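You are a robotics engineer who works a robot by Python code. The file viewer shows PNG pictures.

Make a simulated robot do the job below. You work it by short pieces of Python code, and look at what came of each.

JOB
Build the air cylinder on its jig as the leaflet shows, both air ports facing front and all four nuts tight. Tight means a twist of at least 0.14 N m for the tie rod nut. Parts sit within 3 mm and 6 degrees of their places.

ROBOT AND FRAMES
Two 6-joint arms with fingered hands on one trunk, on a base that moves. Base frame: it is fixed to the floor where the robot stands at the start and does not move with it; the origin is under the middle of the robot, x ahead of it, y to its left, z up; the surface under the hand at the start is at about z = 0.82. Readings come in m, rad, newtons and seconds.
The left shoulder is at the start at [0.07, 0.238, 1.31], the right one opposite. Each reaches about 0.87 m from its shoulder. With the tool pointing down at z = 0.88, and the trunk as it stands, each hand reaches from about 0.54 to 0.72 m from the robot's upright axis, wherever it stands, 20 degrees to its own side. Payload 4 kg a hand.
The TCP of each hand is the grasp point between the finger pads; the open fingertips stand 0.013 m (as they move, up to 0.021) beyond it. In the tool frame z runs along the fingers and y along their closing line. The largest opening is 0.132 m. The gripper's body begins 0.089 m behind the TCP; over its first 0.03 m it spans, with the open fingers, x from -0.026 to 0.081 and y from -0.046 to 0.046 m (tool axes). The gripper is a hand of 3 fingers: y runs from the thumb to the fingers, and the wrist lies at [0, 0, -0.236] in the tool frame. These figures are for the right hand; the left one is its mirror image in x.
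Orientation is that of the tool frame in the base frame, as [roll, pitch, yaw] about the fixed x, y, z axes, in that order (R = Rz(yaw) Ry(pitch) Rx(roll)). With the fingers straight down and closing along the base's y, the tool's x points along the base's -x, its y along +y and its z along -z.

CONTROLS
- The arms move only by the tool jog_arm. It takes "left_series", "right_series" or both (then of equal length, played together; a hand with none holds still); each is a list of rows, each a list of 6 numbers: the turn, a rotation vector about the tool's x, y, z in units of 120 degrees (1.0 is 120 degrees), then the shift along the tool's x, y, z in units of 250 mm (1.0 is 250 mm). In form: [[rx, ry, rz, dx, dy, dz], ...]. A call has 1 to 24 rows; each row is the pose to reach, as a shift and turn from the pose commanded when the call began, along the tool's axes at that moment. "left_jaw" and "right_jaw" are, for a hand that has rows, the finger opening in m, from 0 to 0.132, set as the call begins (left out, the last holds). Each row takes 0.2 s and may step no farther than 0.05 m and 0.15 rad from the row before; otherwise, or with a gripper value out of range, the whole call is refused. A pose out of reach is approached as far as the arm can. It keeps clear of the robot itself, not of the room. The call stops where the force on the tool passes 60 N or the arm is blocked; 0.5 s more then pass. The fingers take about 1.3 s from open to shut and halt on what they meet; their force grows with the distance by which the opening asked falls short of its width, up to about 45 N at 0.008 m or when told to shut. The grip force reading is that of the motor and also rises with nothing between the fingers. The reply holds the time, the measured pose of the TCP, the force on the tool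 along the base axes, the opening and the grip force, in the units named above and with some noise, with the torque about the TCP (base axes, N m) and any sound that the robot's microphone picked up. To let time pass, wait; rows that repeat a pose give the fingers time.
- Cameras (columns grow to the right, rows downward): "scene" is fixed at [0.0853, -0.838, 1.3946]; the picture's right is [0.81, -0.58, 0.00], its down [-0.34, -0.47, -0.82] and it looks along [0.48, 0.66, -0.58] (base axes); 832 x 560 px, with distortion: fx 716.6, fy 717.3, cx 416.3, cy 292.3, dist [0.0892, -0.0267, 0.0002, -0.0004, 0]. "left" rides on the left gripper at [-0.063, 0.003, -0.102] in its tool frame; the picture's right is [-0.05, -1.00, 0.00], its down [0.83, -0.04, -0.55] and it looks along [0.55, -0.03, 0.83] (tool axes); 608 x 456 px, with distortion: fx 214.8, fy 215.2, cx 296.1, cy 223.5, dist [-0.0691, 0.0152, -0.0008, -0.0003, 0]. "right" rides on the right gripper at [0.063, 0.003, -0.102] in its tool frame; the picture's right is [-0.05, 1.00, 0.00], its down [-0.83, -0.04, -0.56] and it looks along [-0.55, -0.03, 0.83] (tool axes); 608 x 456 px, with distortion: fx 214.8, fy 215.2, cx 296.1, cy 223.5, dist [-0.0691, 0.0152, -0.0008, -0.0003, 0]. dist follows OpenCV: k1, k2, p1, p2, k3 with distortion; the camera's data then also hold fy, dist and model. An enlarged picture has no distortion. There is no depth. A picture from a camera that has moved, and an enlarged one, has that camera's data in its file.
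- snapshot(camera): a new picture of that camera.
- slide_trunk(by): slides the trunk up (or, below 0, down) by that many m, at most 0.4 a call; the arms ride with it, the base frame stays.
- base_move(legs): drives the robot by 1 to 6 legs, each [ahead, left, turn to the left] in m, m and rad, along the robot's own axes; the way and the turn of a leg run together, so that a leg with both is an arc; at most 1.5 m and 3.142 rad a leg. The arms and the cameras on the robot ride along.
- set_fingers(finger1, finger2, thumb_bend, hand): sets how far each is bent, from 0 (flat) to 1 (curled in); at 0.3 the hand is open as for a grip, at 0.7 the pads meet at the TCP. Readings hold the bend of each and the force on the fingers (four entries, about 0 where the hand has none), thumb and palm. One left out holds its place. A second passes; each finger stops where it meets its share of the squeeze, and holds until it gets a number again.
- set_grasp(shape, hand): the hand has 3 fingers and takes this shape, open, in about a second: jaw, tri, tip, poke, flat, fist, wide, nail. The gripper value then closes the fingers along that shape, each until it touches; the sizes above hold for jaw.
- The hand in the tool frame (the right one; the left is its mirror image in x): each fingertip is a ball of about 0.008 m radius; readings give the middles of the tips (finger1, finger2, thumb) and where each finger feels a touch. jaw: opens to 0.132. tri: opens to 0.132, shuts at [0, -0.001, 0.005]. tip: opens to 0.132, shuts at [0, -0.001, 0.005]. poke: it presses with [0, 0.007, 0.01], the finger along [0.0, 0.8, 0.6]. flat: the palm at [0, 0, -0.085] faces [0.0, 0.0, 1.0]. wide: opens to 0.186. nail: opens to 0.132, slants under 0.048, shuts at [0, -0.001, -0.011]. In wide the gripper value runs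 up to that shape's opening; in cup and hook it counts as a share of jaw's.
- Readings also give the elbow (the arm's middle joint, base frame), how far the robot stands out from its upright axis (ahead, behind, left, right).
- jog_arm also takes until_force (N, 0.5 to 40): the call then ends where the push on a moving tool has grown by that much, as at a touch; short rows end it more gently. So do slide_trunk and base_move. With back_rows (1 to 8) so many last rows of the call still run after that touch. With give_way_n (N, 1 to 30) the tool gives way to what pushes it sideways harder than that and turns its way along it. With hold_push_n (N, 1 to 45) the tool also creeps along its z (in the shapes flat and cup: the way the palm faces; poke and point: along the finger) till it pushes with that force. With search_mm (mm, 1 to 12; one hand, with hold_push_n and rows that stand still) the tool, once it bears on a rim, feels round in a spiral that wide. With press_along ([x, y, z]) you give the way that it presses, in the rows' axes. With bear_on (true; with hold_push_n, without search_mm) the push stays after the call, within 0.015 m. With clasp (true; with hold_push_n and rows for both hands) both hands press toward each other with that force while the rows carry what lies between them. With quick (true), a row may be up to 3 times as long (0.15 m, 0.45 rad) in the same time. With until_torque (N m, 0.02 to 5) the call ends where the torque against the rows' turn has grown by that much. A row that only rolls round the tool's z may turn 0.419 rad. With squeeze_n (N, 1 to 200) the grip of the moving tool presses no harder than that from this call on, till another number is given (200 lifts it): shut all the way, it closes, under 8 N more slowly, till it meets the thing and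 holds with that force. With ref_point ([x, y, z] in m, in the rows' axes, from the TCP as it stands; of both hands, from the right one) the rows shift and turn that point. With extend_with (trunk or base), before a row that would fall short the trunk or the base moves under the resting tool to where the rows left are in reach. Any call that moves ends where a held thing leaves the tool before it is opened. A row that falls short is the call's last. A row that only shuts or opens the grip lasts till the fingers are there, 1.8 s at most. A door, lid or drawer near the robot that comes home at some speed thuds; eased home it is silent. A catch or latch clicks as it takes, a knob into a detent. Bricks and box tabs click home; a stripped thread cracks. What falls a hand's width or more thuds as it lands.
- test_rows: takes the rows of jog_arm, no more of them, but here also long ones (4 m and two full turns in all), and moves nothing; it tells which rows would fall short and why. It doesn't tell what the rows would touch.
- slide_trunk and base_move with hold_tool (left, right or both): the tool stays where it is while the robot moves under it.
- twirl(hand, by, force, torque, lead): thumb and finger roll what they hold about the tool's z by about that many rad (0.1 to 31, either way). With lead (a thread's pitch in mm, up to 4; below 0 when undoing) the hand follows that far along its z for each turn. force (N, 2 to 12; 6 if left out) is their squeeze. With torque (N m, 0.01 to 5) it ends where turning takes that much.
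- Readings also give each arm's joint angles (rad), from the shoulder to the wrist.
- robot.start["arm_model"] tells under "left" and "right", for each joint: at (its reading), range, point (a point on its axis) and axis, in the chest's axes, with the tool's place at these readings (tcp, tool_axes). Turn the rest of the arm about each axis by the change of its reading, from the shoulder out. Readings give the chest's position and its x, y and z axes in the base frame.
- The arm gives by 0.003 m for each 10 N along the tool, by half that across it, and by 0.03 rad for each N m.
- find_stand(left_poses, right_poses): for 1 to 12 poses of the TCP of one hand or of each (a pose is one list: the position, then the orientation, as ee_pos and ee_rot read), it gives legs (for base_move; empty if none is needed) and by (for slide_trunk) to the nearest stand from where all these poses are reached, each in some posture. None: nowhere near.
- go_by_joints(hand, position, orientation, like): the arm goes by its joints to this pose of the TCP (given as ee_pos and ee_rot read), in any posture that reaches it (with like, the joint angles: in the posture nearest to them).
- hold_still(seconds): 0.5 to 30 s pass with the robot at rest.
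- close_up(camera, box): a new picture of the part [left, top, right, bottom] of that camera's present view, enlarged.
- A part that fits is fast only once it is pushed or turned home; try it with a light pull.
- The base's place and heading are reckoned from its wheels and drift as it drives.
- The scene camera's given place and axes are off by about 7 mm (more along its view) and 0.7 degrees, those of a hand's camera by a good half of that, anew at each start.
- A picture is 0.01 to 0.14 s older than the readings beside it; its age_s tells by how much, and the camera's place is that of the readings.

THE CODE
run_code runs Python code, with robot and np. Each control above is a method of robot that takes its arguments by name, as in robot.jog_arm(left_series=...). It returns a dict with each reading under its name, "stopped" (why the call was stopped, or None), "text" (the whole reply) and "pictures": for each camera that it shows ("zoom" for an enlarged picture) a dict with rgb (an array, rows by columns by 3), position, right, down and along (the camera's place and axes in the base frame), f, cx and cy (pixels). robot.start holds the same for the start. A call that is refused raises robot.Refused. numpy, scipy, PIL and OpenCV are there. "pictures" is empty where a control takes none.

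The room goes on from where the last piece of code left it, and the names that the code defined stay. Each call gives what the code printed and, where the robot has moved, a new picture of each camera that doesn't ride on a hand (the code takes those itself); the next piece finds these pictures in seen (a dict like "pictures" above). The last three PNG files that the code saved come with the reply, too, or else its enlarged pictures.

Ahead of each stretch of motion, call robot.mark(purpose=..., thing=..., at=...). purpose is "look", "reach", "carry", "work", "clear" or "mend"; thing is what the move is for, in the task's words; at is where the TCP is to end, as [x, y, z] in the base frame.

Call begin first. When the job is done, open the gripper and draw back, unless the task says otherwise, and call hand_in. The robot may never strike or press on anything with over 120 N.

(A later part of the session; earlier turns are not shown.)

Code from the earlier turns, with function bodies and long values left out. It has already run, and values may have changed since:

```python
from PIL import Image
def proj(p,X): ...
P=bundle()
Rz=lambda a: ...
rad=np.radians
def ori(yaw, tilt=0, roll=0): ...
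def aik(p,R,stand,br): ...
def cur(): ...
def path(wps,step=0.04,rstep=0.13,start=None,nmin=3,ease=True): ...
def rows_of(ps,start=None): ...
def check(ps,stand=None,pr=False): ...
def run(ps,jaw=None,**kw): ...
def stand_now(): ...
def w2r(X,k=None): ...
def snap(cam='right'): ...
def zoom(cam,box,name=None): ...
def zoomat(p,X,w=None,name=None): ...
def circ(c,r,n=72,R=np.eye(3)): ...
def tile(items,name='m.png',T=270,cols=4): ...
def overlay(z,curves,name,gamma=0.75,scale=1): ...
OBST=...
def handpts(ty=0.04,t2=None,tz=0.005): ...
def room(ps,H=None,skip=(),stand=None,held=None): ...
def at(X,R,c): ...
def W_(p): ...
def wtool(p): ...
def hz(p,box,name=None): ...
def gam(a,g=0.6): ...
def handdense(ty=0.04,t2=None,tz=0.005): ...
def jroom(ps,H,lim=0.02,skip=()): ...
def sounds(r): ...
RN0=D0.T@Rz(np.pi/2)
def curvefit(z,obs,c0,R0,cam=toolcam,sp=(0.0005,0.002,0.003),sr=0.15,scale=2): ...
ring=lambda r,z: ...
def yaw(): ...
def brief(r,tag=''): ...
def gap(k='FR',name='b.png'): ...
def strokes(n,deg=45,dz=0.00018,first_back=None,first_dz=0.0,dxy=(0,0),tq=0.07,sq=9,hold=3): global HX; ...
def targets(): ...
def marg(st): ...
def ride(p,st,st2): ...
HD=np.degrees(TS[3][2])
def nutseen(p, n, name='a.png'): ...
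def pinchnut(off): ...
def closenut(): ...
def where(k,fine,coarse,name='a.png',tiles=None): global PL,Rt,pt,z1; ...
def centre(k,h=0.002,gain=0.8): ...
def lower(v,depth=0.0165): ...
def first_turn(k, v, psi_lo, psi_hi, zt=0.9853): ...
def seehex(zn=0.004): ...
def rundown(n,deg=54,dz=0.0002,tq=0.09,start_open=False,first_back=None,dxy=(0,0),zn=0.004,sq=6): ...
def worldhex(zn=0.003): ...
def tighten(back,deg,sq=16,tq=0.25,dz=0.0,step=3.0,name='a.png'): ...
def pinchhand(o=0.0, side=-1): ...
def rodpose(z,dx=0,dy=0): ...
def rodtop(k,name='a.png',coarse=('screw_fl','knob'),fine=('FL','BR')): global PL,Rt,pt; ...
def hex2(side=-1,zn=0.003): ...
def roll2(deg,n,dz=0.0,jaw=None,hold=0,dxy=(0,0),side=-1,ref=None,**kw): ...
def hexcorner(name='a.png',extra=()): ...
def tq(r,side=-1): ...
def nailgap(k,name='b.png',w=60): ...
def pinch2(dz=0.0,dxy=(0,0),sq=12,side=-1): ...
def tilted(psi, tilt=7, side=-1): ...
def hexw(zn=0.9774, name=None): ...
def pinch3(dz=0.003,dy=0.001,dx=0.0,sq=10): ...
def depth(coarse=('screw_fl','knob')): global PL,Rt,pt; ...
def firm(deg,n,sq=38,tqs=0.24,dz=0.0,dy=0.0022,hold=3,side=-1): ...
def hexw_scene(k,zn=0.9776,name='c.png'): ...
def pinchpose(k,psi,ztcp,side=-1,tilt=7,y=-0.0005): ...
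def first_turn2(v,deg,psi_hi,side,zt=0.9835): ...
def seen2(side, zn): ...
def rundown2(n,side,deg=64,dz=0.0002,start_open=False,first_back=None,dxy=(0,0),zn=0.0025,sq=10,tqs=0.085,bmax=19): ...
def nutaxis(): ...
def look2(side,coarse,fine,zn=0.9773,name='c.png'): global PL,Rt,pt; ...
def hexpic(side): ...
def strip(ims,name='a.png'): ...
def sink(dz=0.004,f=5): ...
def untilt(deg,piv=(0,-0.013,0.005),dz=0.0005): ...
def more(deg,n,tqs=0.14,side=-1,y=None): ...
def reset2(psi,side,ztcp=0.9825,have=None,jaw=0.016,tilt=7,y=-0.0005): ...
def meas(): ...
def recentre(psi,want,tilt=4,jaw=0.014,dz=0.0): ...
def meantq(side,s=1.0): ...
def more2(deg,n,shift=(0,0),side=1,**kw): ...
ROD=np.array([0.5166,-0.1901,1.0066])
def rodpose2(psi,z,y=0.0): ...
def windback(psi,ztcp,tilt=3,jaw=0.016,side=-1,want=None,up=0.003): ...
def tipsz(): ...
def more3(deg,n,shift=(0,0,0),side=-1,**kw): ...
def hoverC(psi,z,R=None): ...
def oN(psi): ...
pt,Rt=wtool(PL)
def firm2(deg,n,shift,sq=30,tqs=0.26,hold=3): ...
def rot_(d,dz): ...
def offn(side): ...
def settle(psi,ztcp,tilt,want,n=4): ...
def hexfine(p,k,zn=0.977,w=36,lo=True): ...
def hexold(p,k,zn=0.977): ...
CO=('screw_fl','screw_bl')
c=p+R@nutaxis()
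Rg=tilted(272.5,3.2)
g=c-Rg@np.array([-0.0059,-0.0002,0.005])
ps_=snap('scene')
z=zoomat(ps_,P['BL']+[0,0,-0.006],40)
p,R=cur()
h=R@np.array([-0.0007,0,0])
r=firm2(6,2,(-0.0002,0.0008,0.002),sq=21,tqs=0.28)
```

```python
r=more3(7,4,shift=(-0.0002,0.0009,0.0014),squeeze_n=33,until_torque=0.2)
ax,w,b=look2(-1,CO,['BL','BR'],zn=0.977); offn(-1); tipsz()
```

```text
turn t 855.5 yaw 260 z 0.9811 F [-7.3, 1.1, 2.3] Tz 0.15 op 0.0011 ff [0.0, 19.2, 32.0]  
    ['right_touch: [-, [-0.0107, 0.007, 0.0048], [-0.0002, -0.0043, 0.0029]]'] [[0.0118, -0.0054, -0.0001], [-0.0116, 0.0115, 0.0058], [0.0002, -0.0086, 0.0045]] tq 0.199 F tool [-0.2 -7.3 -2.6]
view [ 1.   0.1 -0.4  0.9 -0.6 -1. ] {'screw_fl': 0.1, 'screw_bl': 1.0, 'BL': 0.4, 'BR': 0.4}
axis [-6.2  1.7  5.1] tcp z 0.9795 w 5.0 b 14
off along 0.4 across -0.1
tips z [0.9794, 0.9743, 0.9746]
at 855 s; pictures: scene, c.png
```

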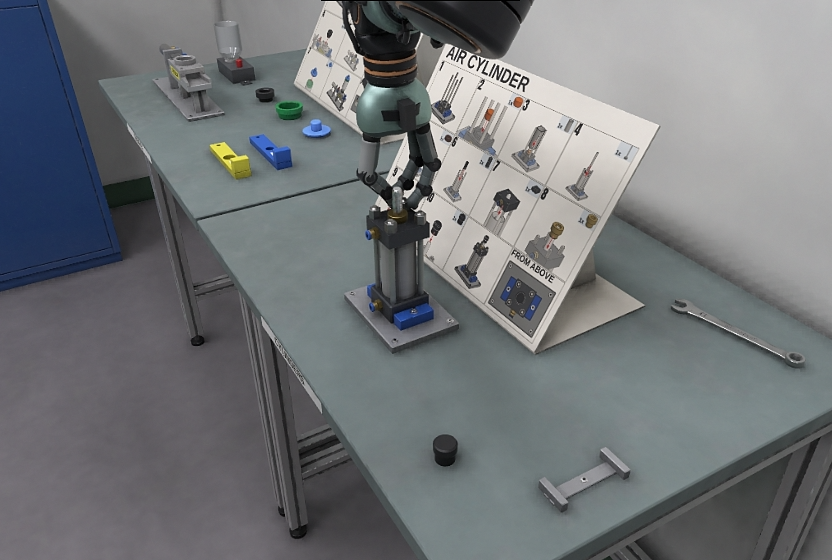

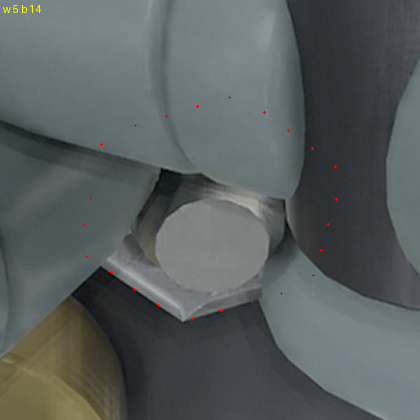

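```python
r=more3(8,4,shift=(0.0,0.0002,0.0),squeeze_n=38,until_torque=0.15)
ax,w,b=look2(-1,CO,['BL','BR'],zn=0.977); offn(-1); tipsz()
```

```text
turn t 856.5 yaw 252 z 0.9798 F [-7.2, 2.7, 2.7] Tz 0.23 op 0.0013 ff [0.0, 23.3, 37.7]  
    ['right_touch: [-, [-0.0112, 0.0073, 0.006], [-0.0001, -0.0039, 0.0024]]'] [[0.0119, -0.0062, -0.0015], [-0.0116, 0.0115, 0.0058], [0.0003, -0.0079, 0.003]] tq 0.277 F tool [ 0.3 -7.5 -3.1]
view [ 0.1  0.1 -0.6  0.5 -0.8 -0.7] {'screw_fl': 0.5, 'screw_bl': 0.7, 'BL': 4.1, 'BR': 1.5}
axis [-6.3  1.9  5.1] tcp z 0.9790 w 0.0 b 16
off along 0.2 across -0.2
tips z [0.9801, 0.9737, 0.9756]
at 856 s; pictures: scene, c.png
```

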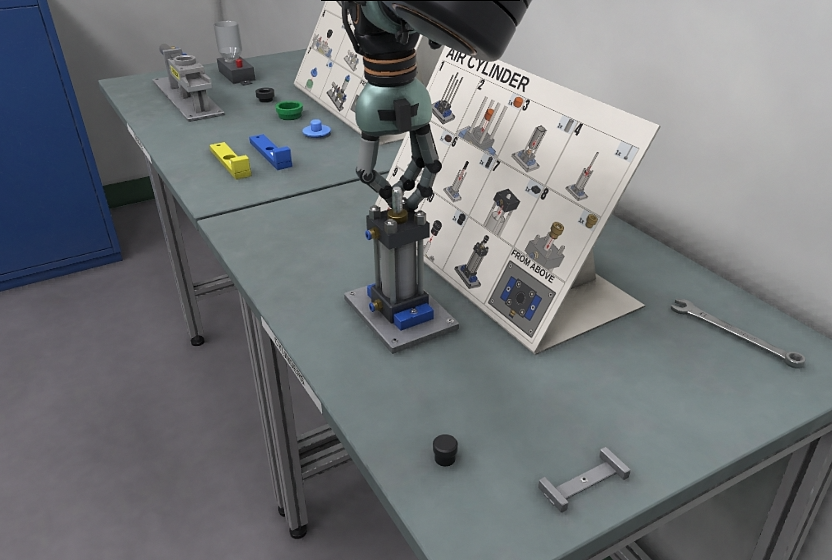

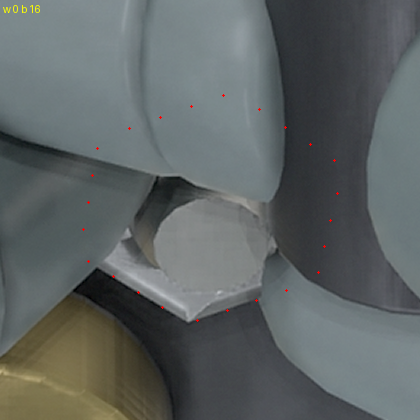

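```python
r=meantq(-1,0.5); print(sounds(r)); t_=r['right_ft_torque'][2]-np.cross(cur()[1]@nutaxis(),np.array(r['right_force']))[2]
if t_>0.19:
    robot.mark(purpose='clear',thing='tie rod nut',at=[float(x) for x in cur()[0]+[0,0,0.005]])
    p,R=cur(); h=R@np.array([0.0003,-0.0036,0]); h[2]=0; c=p+R@nutaxis(); Q=Rz(rad(-1.5)); p2=c+Q@(p-c); R2=Q@R
    r=run([(p2+h*0.6+[0,0,0.0005],R2),(p2+h+[0,0,0.002],R2),(p2+h+[0,0,0.0055],R2)],jaw=0.017); brief(r,'open'); print(sounds(r),r['right_fingertips'])
    ax,w,b=look2(-1,CO,['BL','BR'],zn=0.977); offn(-1); tipsz()
    ps_=snap('scene'); items=[]
    for k in ('FR','BR','FL'):
        a,it=hexfine(ps_,k); items.append(it); print(k,a)
    tile(items,'a.png',T=400,cols=3)
```

```text
mean F [-7.4  1.3  2. ] T [-0.02  0.    0.25] about nut 0.299 clock 857.0 [[0.0119, -0.0062, -0.0015], [-0.0116, 0.0115, 0.0058], [0.0003, -0.0079, 0.003]] [0.1, 23.4, 0.1, 0.1, 37.6, 0.0]
['right_touch: [-, [-0.0116, 0.0084, 0.005], [-0.0002, -0.0047, 0.0022]]']
open t 858.0 yaw 250 z 0.9853 F [0.3, 0.0, 0.8] Tz 0.02 op 0.0154 ff [0.0, 0.1, 0.0]  
[] [[0.0121, 0.0094, 0.0027], [-0.0119, 0.0184, 0.0063], [0.0002, -0.0171, 0.0038]]
view [ 0.9 -0.2 -0.5  0.3 -0.7 -0.9] {'screw_fl': 0.1, 'screw_bl': 1.3, 'BL': 0.5, 'BR': 0.3}
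axis [-6.4  1.   5. ] tcp z 0.9842 w 3.0 b 22
off along 0.4 across -0.3
tips z [0.9821, 0.979, 0.9794]
FR 23.0
BR 29.0
FL 43.5
at 858 s; pictures: scene, c.png, a.png
```

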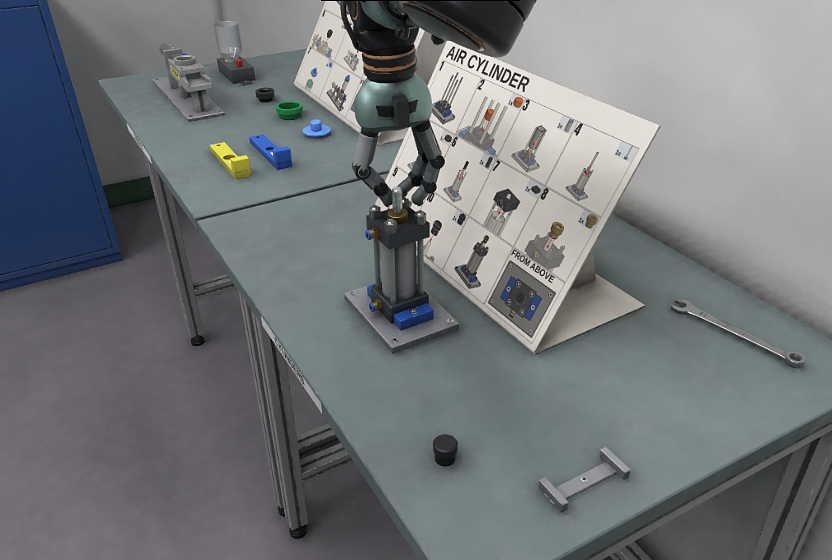

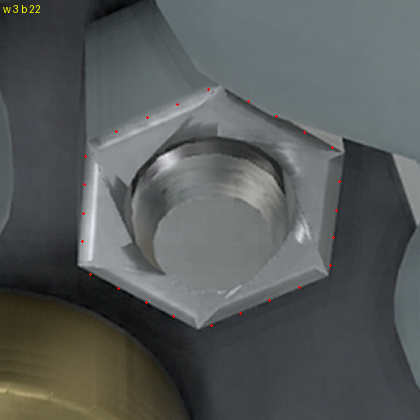

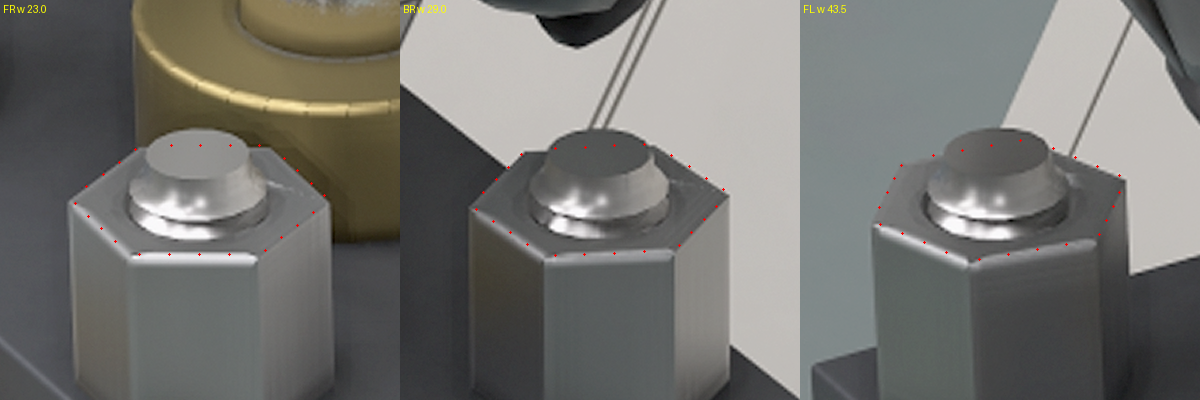

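```python
S=stand_now(); KN=np.array([0.4092,-0.429,0.8441]); KR=w2r(KN); print(KR)
xs=np.arange(0.38,0.58,0.02)
for z in (0.94,0.91,0.88,0.86,0.845):
    print('z',z,'   ',' '.join('%5.2f'%x for x in xs))
    for y in (-0.28,-0.32,-0.36,-0.40,-0.44):
        print('  y %.2f'%y,' '.join('%5.2f'%check([(np.array([x,y,z]),ori(200))],S)[0] for x in xs))
z=zoomat(ps_,KN-[0,0,0.012],60); overlay(z,[circ(KN-[0,0,0.0015],0.013),circ(KN-[0,0,0.010],0.013),circ(KN-[0,0,0.0246],0.0107)],'a.png',gamma=0.5)
z=zoom('scene',[410,205,500,300]); Image.fromarray(gam(z['rgb'],0.8)).save('b.png')
```

```text
[ 0.4058 -0.4388  0.8441]
z 0.94      0.38  0.40  0.42  0.44  0.46  0.48  0.50  0.52  0.54  0.56
  y -0.28  0.48  0.47  0.47  0.48  0.49  0.51  0.54  0.58  0.64  0.70
  y -0.32  0.25  0.22  0.20  0.18  0.18  0.20  0.24  0.30  0.37  0.45
  y -0.36 -1.00 -1.00 -1.00 -1.00 -1.00 -1.00 -1.00 -1.00 -1.00  0.11
  y -0.40 -1.00 -1.00 -1.00 -1.00 -1.00 -1.00 -1.00 -1.00 -1.00 -1.00
  y -0.44 -1.00 -1.00 -1.00 -1.00 -1.00 -1.00 -1.00 -1.00 -1.00 -1.00
z 0.91      0.38  0.40  0.42  0.44  0.46  0.48  0.50  0.52  0.54  0.56
  y -0.28  0.48  0.53  0.57  0.58  0.60  0.63  0.66  0.70  0.75  0.81
  y -0.32  0.38  0.38  0.38  0.39  0.41  0.43  0.47  0.51  0.56  0.62
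  y -0.36  0.20  0.19  0.18  0.18  0.19  0.22  0.25  0.30  0.36  0.43
  y -0.40  0.01 -0.01 -0.04 -0.06 -0.06 -0.03  0.02  0.08  0.15  0.23
  y -0.44 -0.17 -0.23 -1.00 -1.00 -1.00 -1.00 -1.00 -0.16 -0.05  0.05
z 0.88      0.38  0.40  0.42  0.44  0.46  0.48  0.50  0.52  0.54  0.56
  y -0.28  0.41  0.47  0.52  0.57  0.62  0.66  0.70  0.73  0.75  0.77
  y -0.32  0.45  0.48  0.49  0.51  0.53  0.56  0.59  0.64  0.69  0.75
  y -0.36  0.32  0.33  0.33  0.35  0.37  0.39  0.43  0.47  0.53  0.59
  y -0.40  0.18  0.18  0.18  0.19  0.21  0.24  0.27  0.32  0.37  0.44
  y -0.44  0.04  0.04  0.04  0.05  0.07  0.10  0.13  0.18  0.24  0.31
z 0.86      0.38  0.40  0.42  0.44  0.46  0.48  0.50  0.52  0.54  0.56
  y -0.28  0.37  0.43  0.48  0.53  0.57  0.61  0.65  0.68  0.71  0.69
  y -0.32  0.41  0.47  0.53  0.57  0.59  0.63  0.66  0.71  0.76  0.76
  y -0.36  0.38  0.39  0.41  0.43  0.45  0.48  0.52  0.56  0.62  0.68
  y -0.40  0.25  0.26  0.27  0.29  0.31  0.34  0.38  0.43  0.48  0.55
  y -0.44  0.13  0.14  0.15  0.17  0.19  0.22  0.26  0.30  0.36  0.43
z 0.845      0.38  0.40  0.42  0.44  0.46  0.48  0.50  0.52  0.54  0.56
  y -0.28  0.35  0.40  0.45  0.50  0.54  0.59  0.62  0.65  0.68  0.61
  y -0.32  0.39  0.45  0.50  0.56  0.61  0.66  0.70  0.74  0.78  0.68
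  y -0.36  0.42  0.44  0.46  0.48  0.51  0.54  0.58  0.62  0.68  0.72
  y -0.40  0.31  0.32  0.33  0.35  0.38  0.41  0.45  0.50  0.55  0.62
  y -0.44  0.19  0.20  0.22  0.24  0.26  0.29  0.33  0.38  0.44  0.51
at 858 s; pictures: a.png, b.png
```

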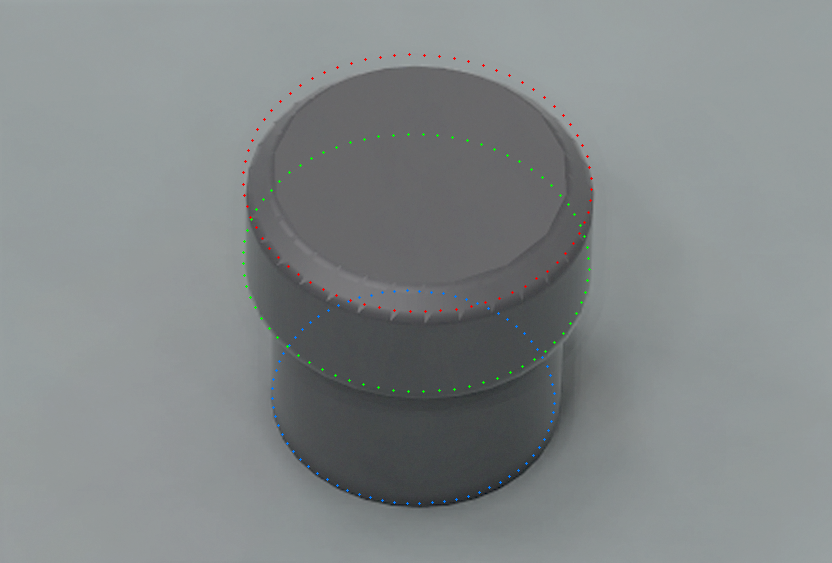

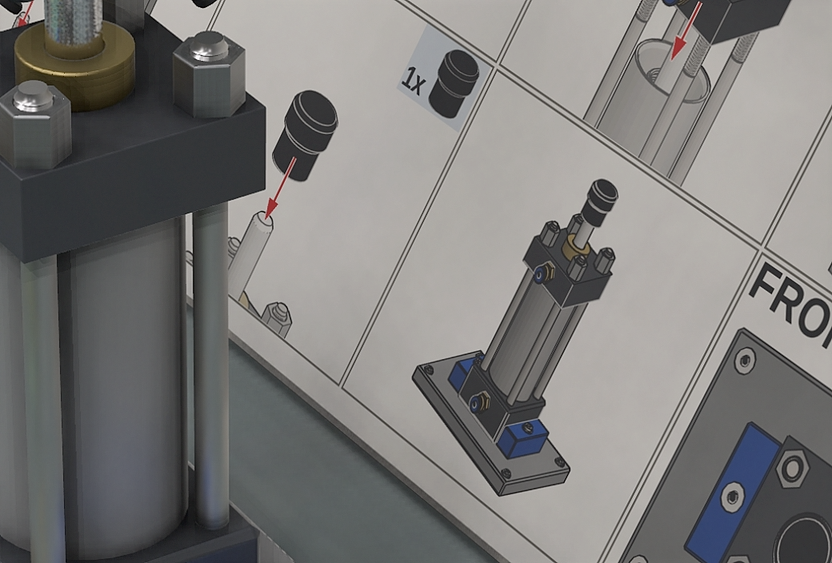

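```python
p,R=cur(); RK=ori(212-HD); g=at(KR+[0,0,0.0185],RK,np.array([0,0.0019,0]))
WP1=[(p+[0.002,0.001,0.014],ori(250-HD)),(np.array([0.568,-0.185,1.0]),ori(240-HD)),(np.array([0.58,-0.24,0.988]),ori(226-HD)),(np.array([0.558,-0.29,0.95]),ori(216-HD))]
WP2=[(np.array([0.505,-0.345,0.902]),RK),(np.array([0.442,-0.405,0.871]),RK),g]
PS=path(WP1+WP2,step=0.03); print(len(PS),check(PS))
dense=[((1-s)*a[0]+s*b[0],a[1]) for a,b in zip(PS,PS[1:]) for s in (0,.25,.5,.75)]
print(jroom(dense,handdense(0.017),lim=0.015)); print('wide',jroom(dense[24:],handdense(0.029),lim=0.015)); print(room(PS,H=handpts(0.029)))
print(robot.test_rows(right_series=rows_of(PS,cur()))['text'][:60])
for a,b in PS: print(np.round(a,3),np.round(aik(a,b,S,1),2))
```

```text
16 [0.63, 0.64, 0.68, 0.8, 0.76, 0.65, 0.57, 0.5, 0.45, 0.39, 0.34, 0.29, 0.24, 0.19, 0.15, 0.14]
{'BL': (0.0074, 3), 'nBL': (0.0096, 3), 'nBR': (0.0125, 18), 'BR': (0.0143, 18)}
wide {}
{'table': (0.028, 15), 'knob': (0.009, 14)}
every row is in reach
right fingertips at the last pose, as 
[ 0.539 -0.176  0.999] [-0.09  1.    0.    1.38 -2.12  1.38 -1.55]
[ 0.56  -0.181  1.   ] [-0.06  1.01  0.    1.3  -2.11  1.37 -1.5 ]
[ 0.573 -0.196  0.999] [-0.1   1.04  0.    1.28 -2.05  1.33 -1.41]
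[ 0.579 -0.227  0.992] [-0.25  1.13  0.    1.3  -1.93  1.21 -1.28]
[ 0.578 -0.253  0.982] [-0.39  1.2   0.    1.33 -1.84  1.1  -1.18]
[ 0.568 -0.274  0.964] [-0.5   1.21  0.    1.36 -1.81  1.01 -1.09]
[ 0.556 -0.294  0.947] [-0.59  1.21  0.    1.39 -1.81  0.93 -1.  ]
[ 0.541 -0.311  0.931] [-0.65  1.2   0.    1.42 -1.83  0.87 -0.95]
[ 0.523 -0.328  0.915] [-0.71  1.17  0.    1.46 -1.88  0.82 -0.89]
[ 0.505 -0.345  0.902] [-0.76  1.14  0.    1.5  -1.93  0.78 -0.82]
[ 0.486 -0.364  0.891] [-0.81  1.11  0.    1.53 -1.99  0.74 -0.78]
[ 0.467 -0.382  0.881] [-0.87  1.08  0.    1.57 -2.06  0.7  -0.73]
[ 0.447 -0.401  0.873] [-0.92  1.04  0.    1.61 -2.14  0.67 -0.67]
[ 0.426 -0.419  0.867] [-0.97  1.01  0.    1.65 -2.22  0.65 -0.62]
[ 0.411 -0.432  0.864] [-1.    0.98  0.    1.68 -2.28  0.64 -0.58]
[ 0.405 -0.437  0.863] [-1.01  0.97  0.    1.69 -2.31  0.63 -0.56]
at 858 s; pictures: scene
```

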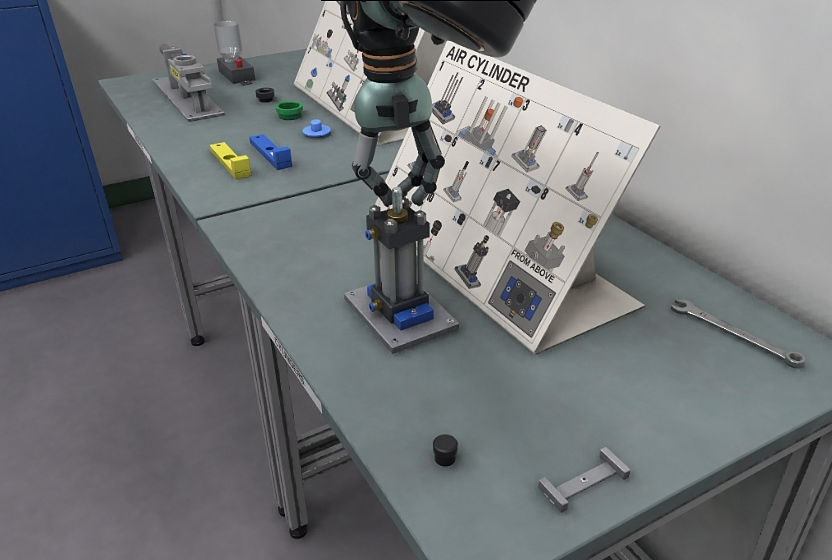

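```python
s0=(p+[0.001,0.001,0.009],R); WP1[0]=(p+[0.004,0.001,0.017],ori(249-HD)); WP1[1]=(np.array([0.568,-0.185,1.003]),ori(240-HD))
PS=[s0]+path(WP1+WP2,start=s0,step=0.03)
dense=[((1-s)*a[0]+s*b[0],a[1]) for a,b in zip([(p,R)]+PS,PS) for s in (0,.25,.5,.75)]
o=jroom(dense,handdense(0.029),lim=0.015); print(o,min(check(PS)))
if min([v[0] for v in o.values()]+[1])>0.003:
    robot.mark(purpose='reach',thing='knob',at=[float(x) for x in g[0]-[0,0,0.019]])
    r=run(PS,jaw=0.042); brief(r,'over knob'); print(sounds(r),np.round((cur()[0]-g[0])*1e3,1))
    PL=snap(); off,pt=nutseen(PL,'knob'); print('knob top in tool',np.round(off*1e3,1),pt)
    z=hz(PL,(226,140,366,245)); Image.fromarray(gam(z['rgb'],0.6)).save('b.png')
```

```text
{'cap': (0.0061, 0), 'FL': (0.0045, 0), 'flange': (0.0135, 0), 'nBL': (0.0103, 17), 'nFL': (0.002, 0), 'BL': (0.0086, 15), 'nBR': (0.0036, 26), 'BR': (0.0052, 26)} 0.14
at 858 s; pictures: none, as the robot has not moved
```

```python
WP1[1]=(np.array([0.572,-0.183,1.003]),ori(240-HD)); WP1[2]=(np.array([0.589,-0.243,0.991]),ori(226-HD)); WP1[3]=(np.array([0.564,-0.297,0.951]),ori(216-HD))
PS=[s0]+path(WP1+WP2,start=s0,step=0.03)
dense=[((1-s)*a[0]+s*b[0],a[1]) for a,b in zip([(p,R)]+PS,PS) for s in (0,.25,.5,.75)]
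o=jroom(dense[2:],handdense(0.029),lim=0.015); print(o,min(check(PS)),room(PS,H=handpts(0.029)))
if min([v[0] for v in o.values()]+[1])>0.004:
    robot.mark(purpose='reach',thing='knob',at=[float(x) for x in g[0]-[0,0,0.019]])
    r=run(PS,jaw=0.042); brief(r,'over knob'); print(sounds(r),np.round((cur()[0]-g[0])*1e3,1))
    PL=snap(); off,pt=nutseen(PL,'knob'); print('knob top in tool',np.round(off*1e3,1),pt)
    z=hz(PL,(226,140,366,245)); Image.fromarray(gam(z['rgb'],0.6)).save('b.png')
```

```text
{'cap': (0.0106, 0), 'FL': (0.0065, 0), 'nBL': (0.0127, 12), 'nFL': (0.0043, 0), 'BL': (0.0112, 12), 'nBR': (0.0131, 25)} 0.14 {'leaf': (0.057, 6), 'table': (0.028, 16), 'knob': (0.009, 15)}
over knob t 861.9 yaw 212 z 0.8610 F [0.2, 0.2, 0.6] Tz 0.03 op 0.0412 ff [0.0, 0.0, 0.0]  
[] [ 0.2 -0.  -1.6]
knob top in tool [-2.1  0.4 17.1] [ 0.4081 -0.4274  0.8614]
at 862 s; pictures: scene, a.png, b.png
```

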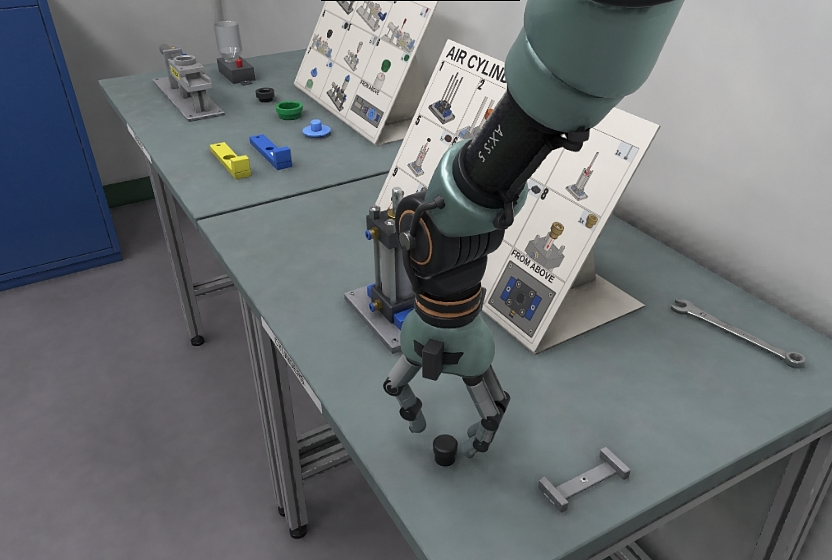

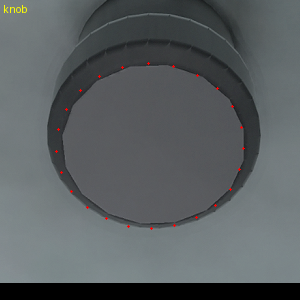

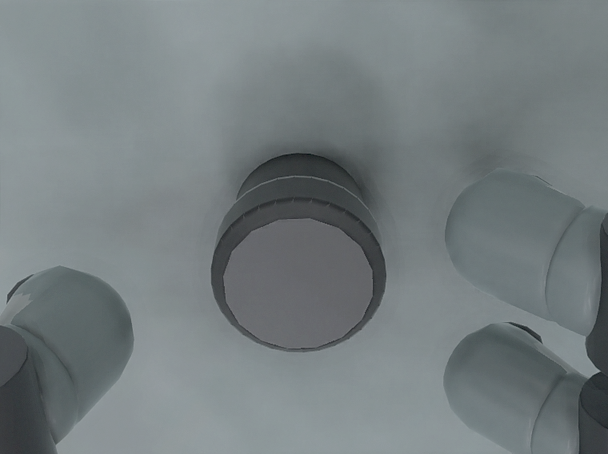

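```python
p,R=cur(); d=R@np.array([off[0],off[1]+0.0004-0.0019,0]); d[2]=0; hh=off[2]+0.0007
r=run([(p+d*min(1,s*2)+[0,0,-hh*s],R) for s in (0.2,0.5,0.8,0.96,1)],until_force=None) if False else run([(p+d*min(1,s*2)+[0,0,-hh*s],R) for s in (0.2,0.5,0.8,0.96,1)]); brief(r,'down')
PL=snap(); z=hz(PL,(236,160,356,250)); Image.fromarray(gam(z['rgb'],0.6)).resize((1216,912),Image.BICUBIC).save('b.png')
ps_=snap('scene'); zs=zoomat(ps_,KN-[0,0,0.005],90); Image.fromarray(gam(zs['rgb'],0.6)).save('a.png')
pt,Rt=wtool(PL); print(pt,Rt.T@(KN-pt))
```

```text
down t 863.2 yaw 212 z 0.8425 F [0.2, 0.4, -0.9] Tz -0.01 op 0.0412 ff [0.0, 0.0, 0.1]  
[ 0.4063 -0.4287  0.8437] [ 0.0023  0.0018 -0.0004]
at 863 s; pictures: scene, b.png, a.png
```

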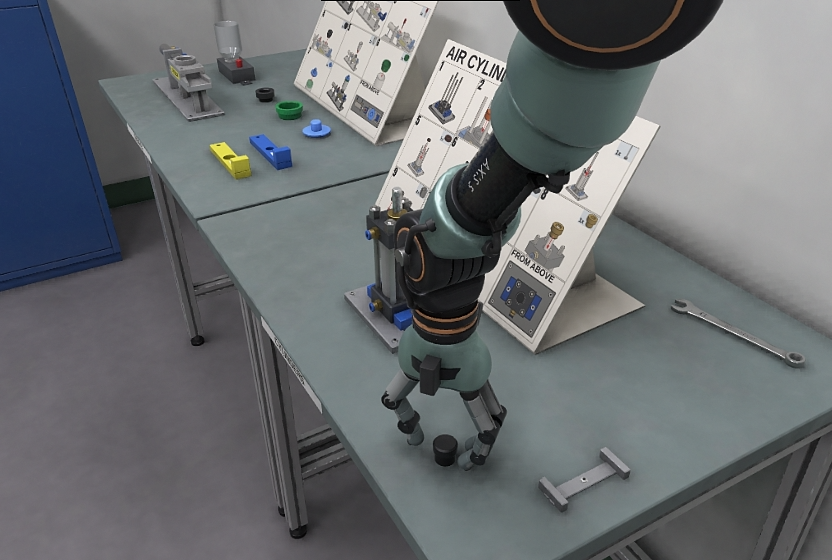

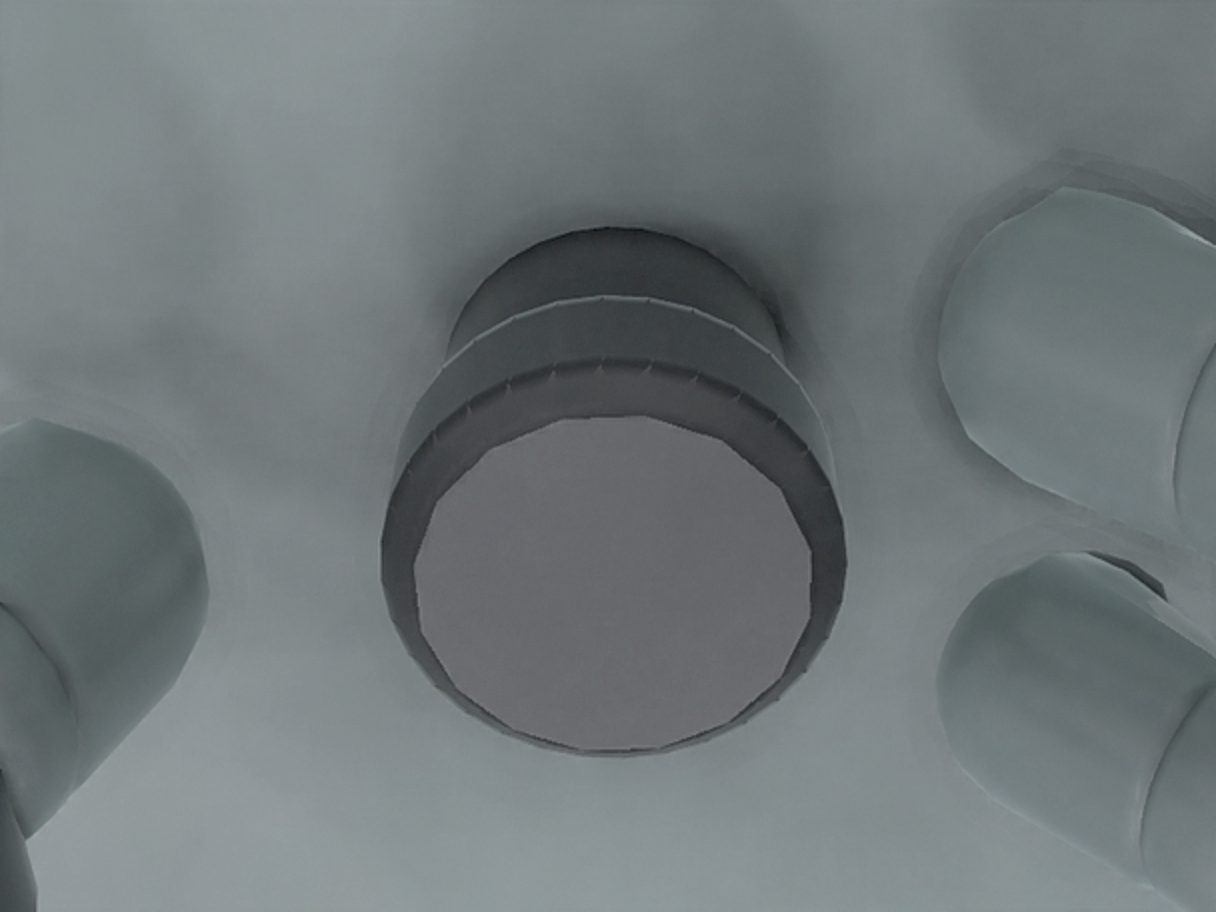

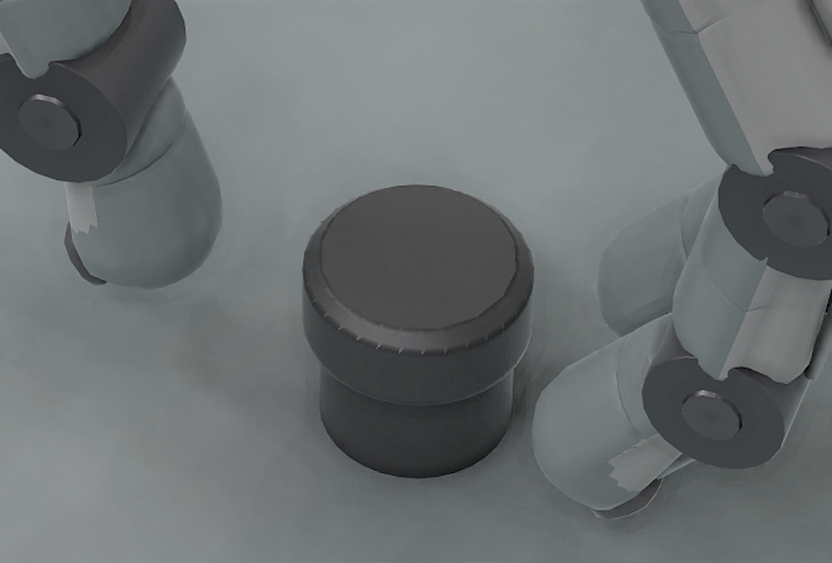

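```python
KM=dict(top=ring(0.0108,0),sh=ring(0.013,-0.0022),fb=ring(0.013,-0.0104),bot=ring(0.0107,-0.0246))
obs=[(KM['top'],[(415,570),(812,565),(620,416),(615,749),(490,449),(740,452)]),(KM['sh'],[(381,560),(847,565),(615,757),(610,359)]),(KM['fb'],[(615,296),(500,322),(740,330)]),(KM['bot'],[(612,227),(490,276),(735,275)])]
cK,RKn=curvefit(z,obs,np.array([0,0.002,-0.0005]),RN0,sp=(0.003,0.003,0.003),sr=0.01); print(np.round(cK*1e3,2),np.round(RKn[:,2],3))
cK,RKn=curvefit(z,obs,np.array([0,0.002,-0.0005]),RN0,sp=(0.003,0.003,0.003),sr=0.15); print(np.round(cK*1e3,2),np.round(RKn[:,2],3),'true up',np.round(cur()[1][2],3))
```

```text
res [ 0.8  1.1  0.1 -0.   1.6  1.1 -0.7 -0.2  0.2 -0.  -1.8 -1.1 -1.4  0.9  0.7  0.3]
[ 0.51  2.19 -1.19] [ 0.002  0.003 -1.   ]
res [ 0.9  1.   0.1 -0.   1.6  1.  -0.7 -0.2  0.2 -0.  -1.8 -1.1 -1.4  0.9  0.6  0.5]
[ 0.52  2.2  -1.19] [ 0.002  0.005 -1.   ] true up [-0.005 -0.001 -1.   ]
at 863 s; pictures: none, as the robot has not moved
```

```python
p,R=cur(); h=R@np.array([0.0005,0.0002,0]); h[2]=0
r=run([(p+h,R)]*4,jaw=0.0,squeeze_n=12); brief(r,'shut'); print(sounds(r),r['right_fingertips'])
PL=snap(); z=hz(PL,(236,160,356,250)); Image.fromarray(gam(z['rgb'],0.6)).resize((1216,912),Image.BICUBIC).save('b.png')
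# the rod's end, from the scene camera, against the tie rod ends
ps_=snap('scene')
```

```text
shut t 865.1 yaw 212 z 0.8427 F [-0.4, 0.3, 0.1] Tz 0.02 op 0.0185 ff [5.4, 5.2, 10.4]  
['right_touch: [[0.0081, 0.0122, 0.0053], [-0.0085, 0.0114, 0.0052], [0.0014, -0.0103, 0.0035]]'] [[0.0122, 0.0168, 0.0041], [-0.0121, 0.0161, 0.0052], [0.0003, -0.0171, 0.0041]]
at 865 s; pictures: scene, b.png
```

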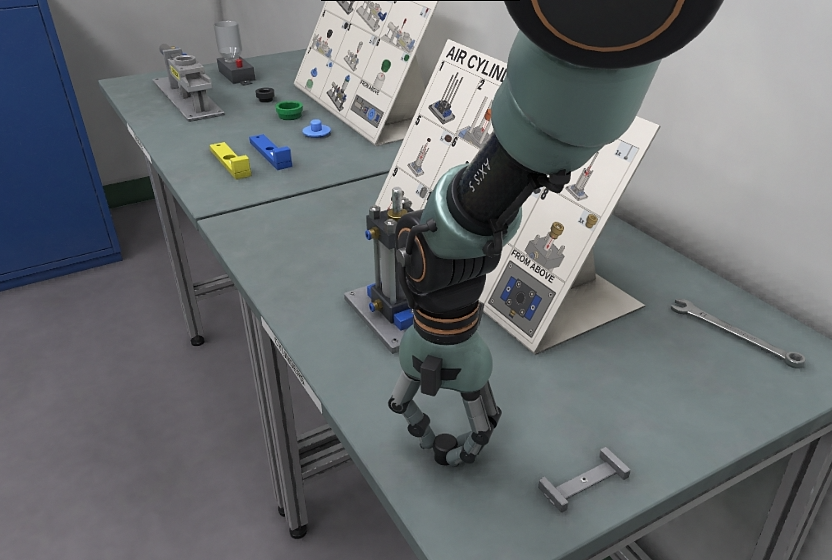

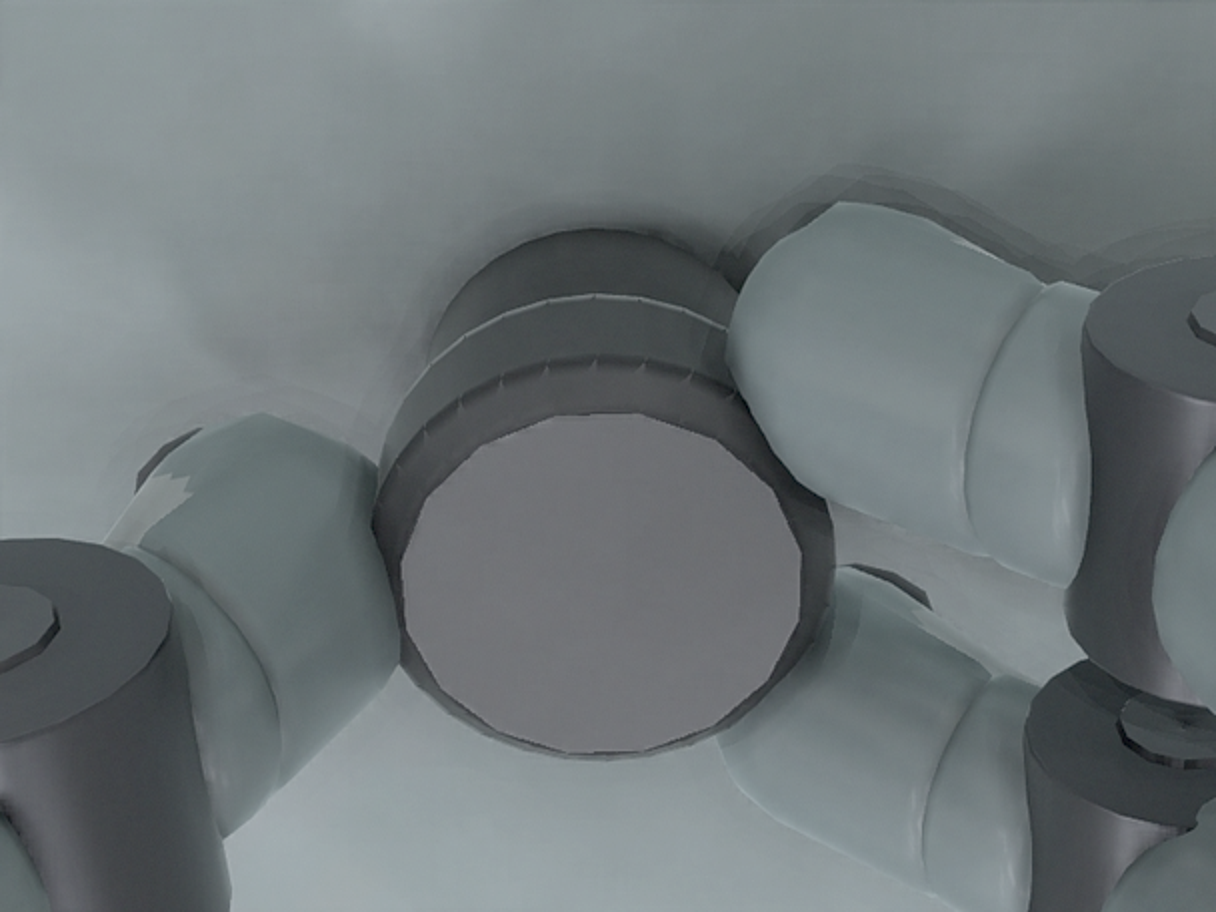

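```python
OBST.pop('knob',None)
p,R=cur(); kb=np.array([0.0004,0.0016,0.0233]); g=at(w2r(ROD)+[0,0,0.006],RK,kb); print(g[0])
s0=(p+[0,0,0.004],R)
WP=[(p+[0.002,0.008,0.014],R),(np.array([0.42,-0.385,0.878]),RK),(np.array([0.435,-0.315,0.918]),RK),(np.array([0.443,-0.255,0.968]),RK),(np.array([0.455,-0.21,1.012]),RK),(np.array([0.483,-0.197,1.036]),RK),g]
PS=[s0]+path(WP,start=s0,step=0.03); print(len(PS),check(PS))
H=np.vstack([handdense(0.017),[[0,0.002,0.004,0.0135],[0,0.002,0.014,0.011]],[[0.008*np.cos(a),0.002+0.008*np.sin(a),0.0205,0.003] for a in np.arange(0,6.2,0.5)]])
dense=[((1-s)*a[0]+s*b[0],a[1]) for a,b in zip(PS,PS[1:]) for s in (0,.25,.5,.75)]
print(jroom(dense,H,lim=0.025)); print(robot.test_rows(right_series=rows_of(PS,cur()))['text'][:160])
print(check([at(w2r(ROD)+[0,0,dz],RK,kb) for dz in (0.006,0,-0.01,-0.02)]))
```

```text
[ 0.5139 -0.1996  1.0359]
16 [0.21, 0.19, 0.21, 0.25, 0.29, 0.33, 0.38, 0.42, 0.46, 0.51, 0.59, 0.66, 0.7, 0.73, 0.75, 0.76]
{'cap': (0.0206, 40), 'nFR': (0.0161, 42), 'FR': (0.0173, 43), 'port': (0.019, 43), 'rod': (0.0043, 58)}
every row is in reach
right fingertips at the last pose, as now bent (base frame): [[0.533, -0.206, 1.033], [0.512, -0.218, 1.033], [0.505, -0.184, 1.034]]
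[0.76, 0.78, 0.77, 0.75]
at 865 s; pictures: scene
```

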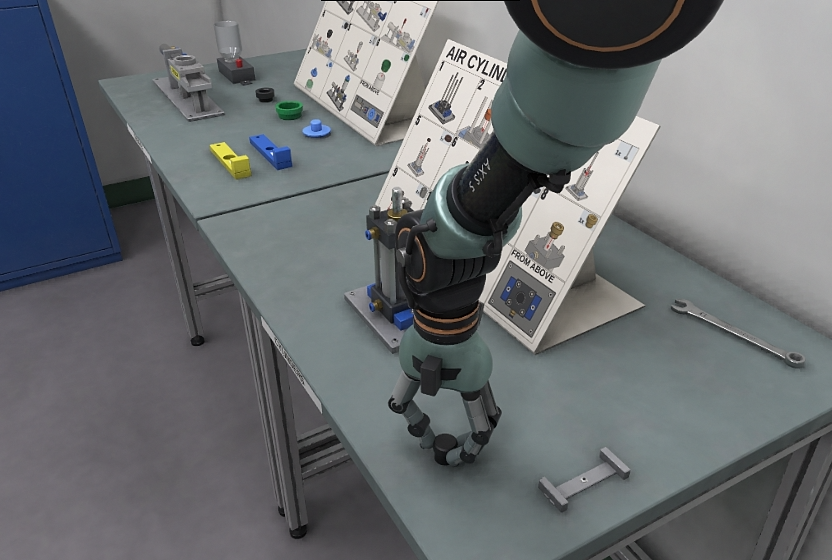

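```python
robot.mark(purpose='carry',thing='knob',at=[float(x) for x in g[0]-[0,0,0.016]])
r=run(PS); brief(r,'over rod'); print(sounds(r),np.round((cur()[0]-g[0])*1e3,1),r['right_fingertips'])
p_=snap()
for n in ['screw_fl','screw_fr','screw_br','screw_bl','screw_blue','FL','BL','FR','BR']: print(n,np.round(proj(W_(p_),P[n][None])[0]))
z=hz(p_,(236,160,356,250)); Image.fromarray(gam(z['rgb'],0.6)).resize((1216,912),Image.BICUBIC).save('b.png'); Image.fromarray(gam(hz(p_,(186,70,406,235))['rgb'],0.7)).save('c.png')
ps_=snap('scene'); zs=zoomat(ps_,ROD+[0,0,0.004],70); Image.fromarray(gam(zs['rgb'],0.6)).resize((1248,844),Image.BICUBIC).save('a.png')
```

```text
over rod t 869.4 yaw 212 z 1.0367 F [0.6, 0.1, 0.3] Tz -0.01 op 0.0184 ff [5.7, 5.3, 10.2]  
['right_touch: [[0.0087, 0.0113, 0.0051], [-0.0075, 0.0111, 0.0049], [0.0014, -0.0108, 0.0038]]'] [-1.1  2.2  0.8] [[0.0122, 0.0168, 0.0041], [-0.0126, 0.0145, 0.005], [0.0003, -0.0171, 0.0041]]
screw_fl [243. 135.]
screw_fr [315. 183.]
screw_br [351. 137.]
screw_bl [274.  76.]
screw_blue [321. 156.]
FL [260. 183.]
BL [289. 138.]
FR [303. 208.]
BR [334. 170.]
at 869 s; pictures: scene, b.png, c.png, a.png
```

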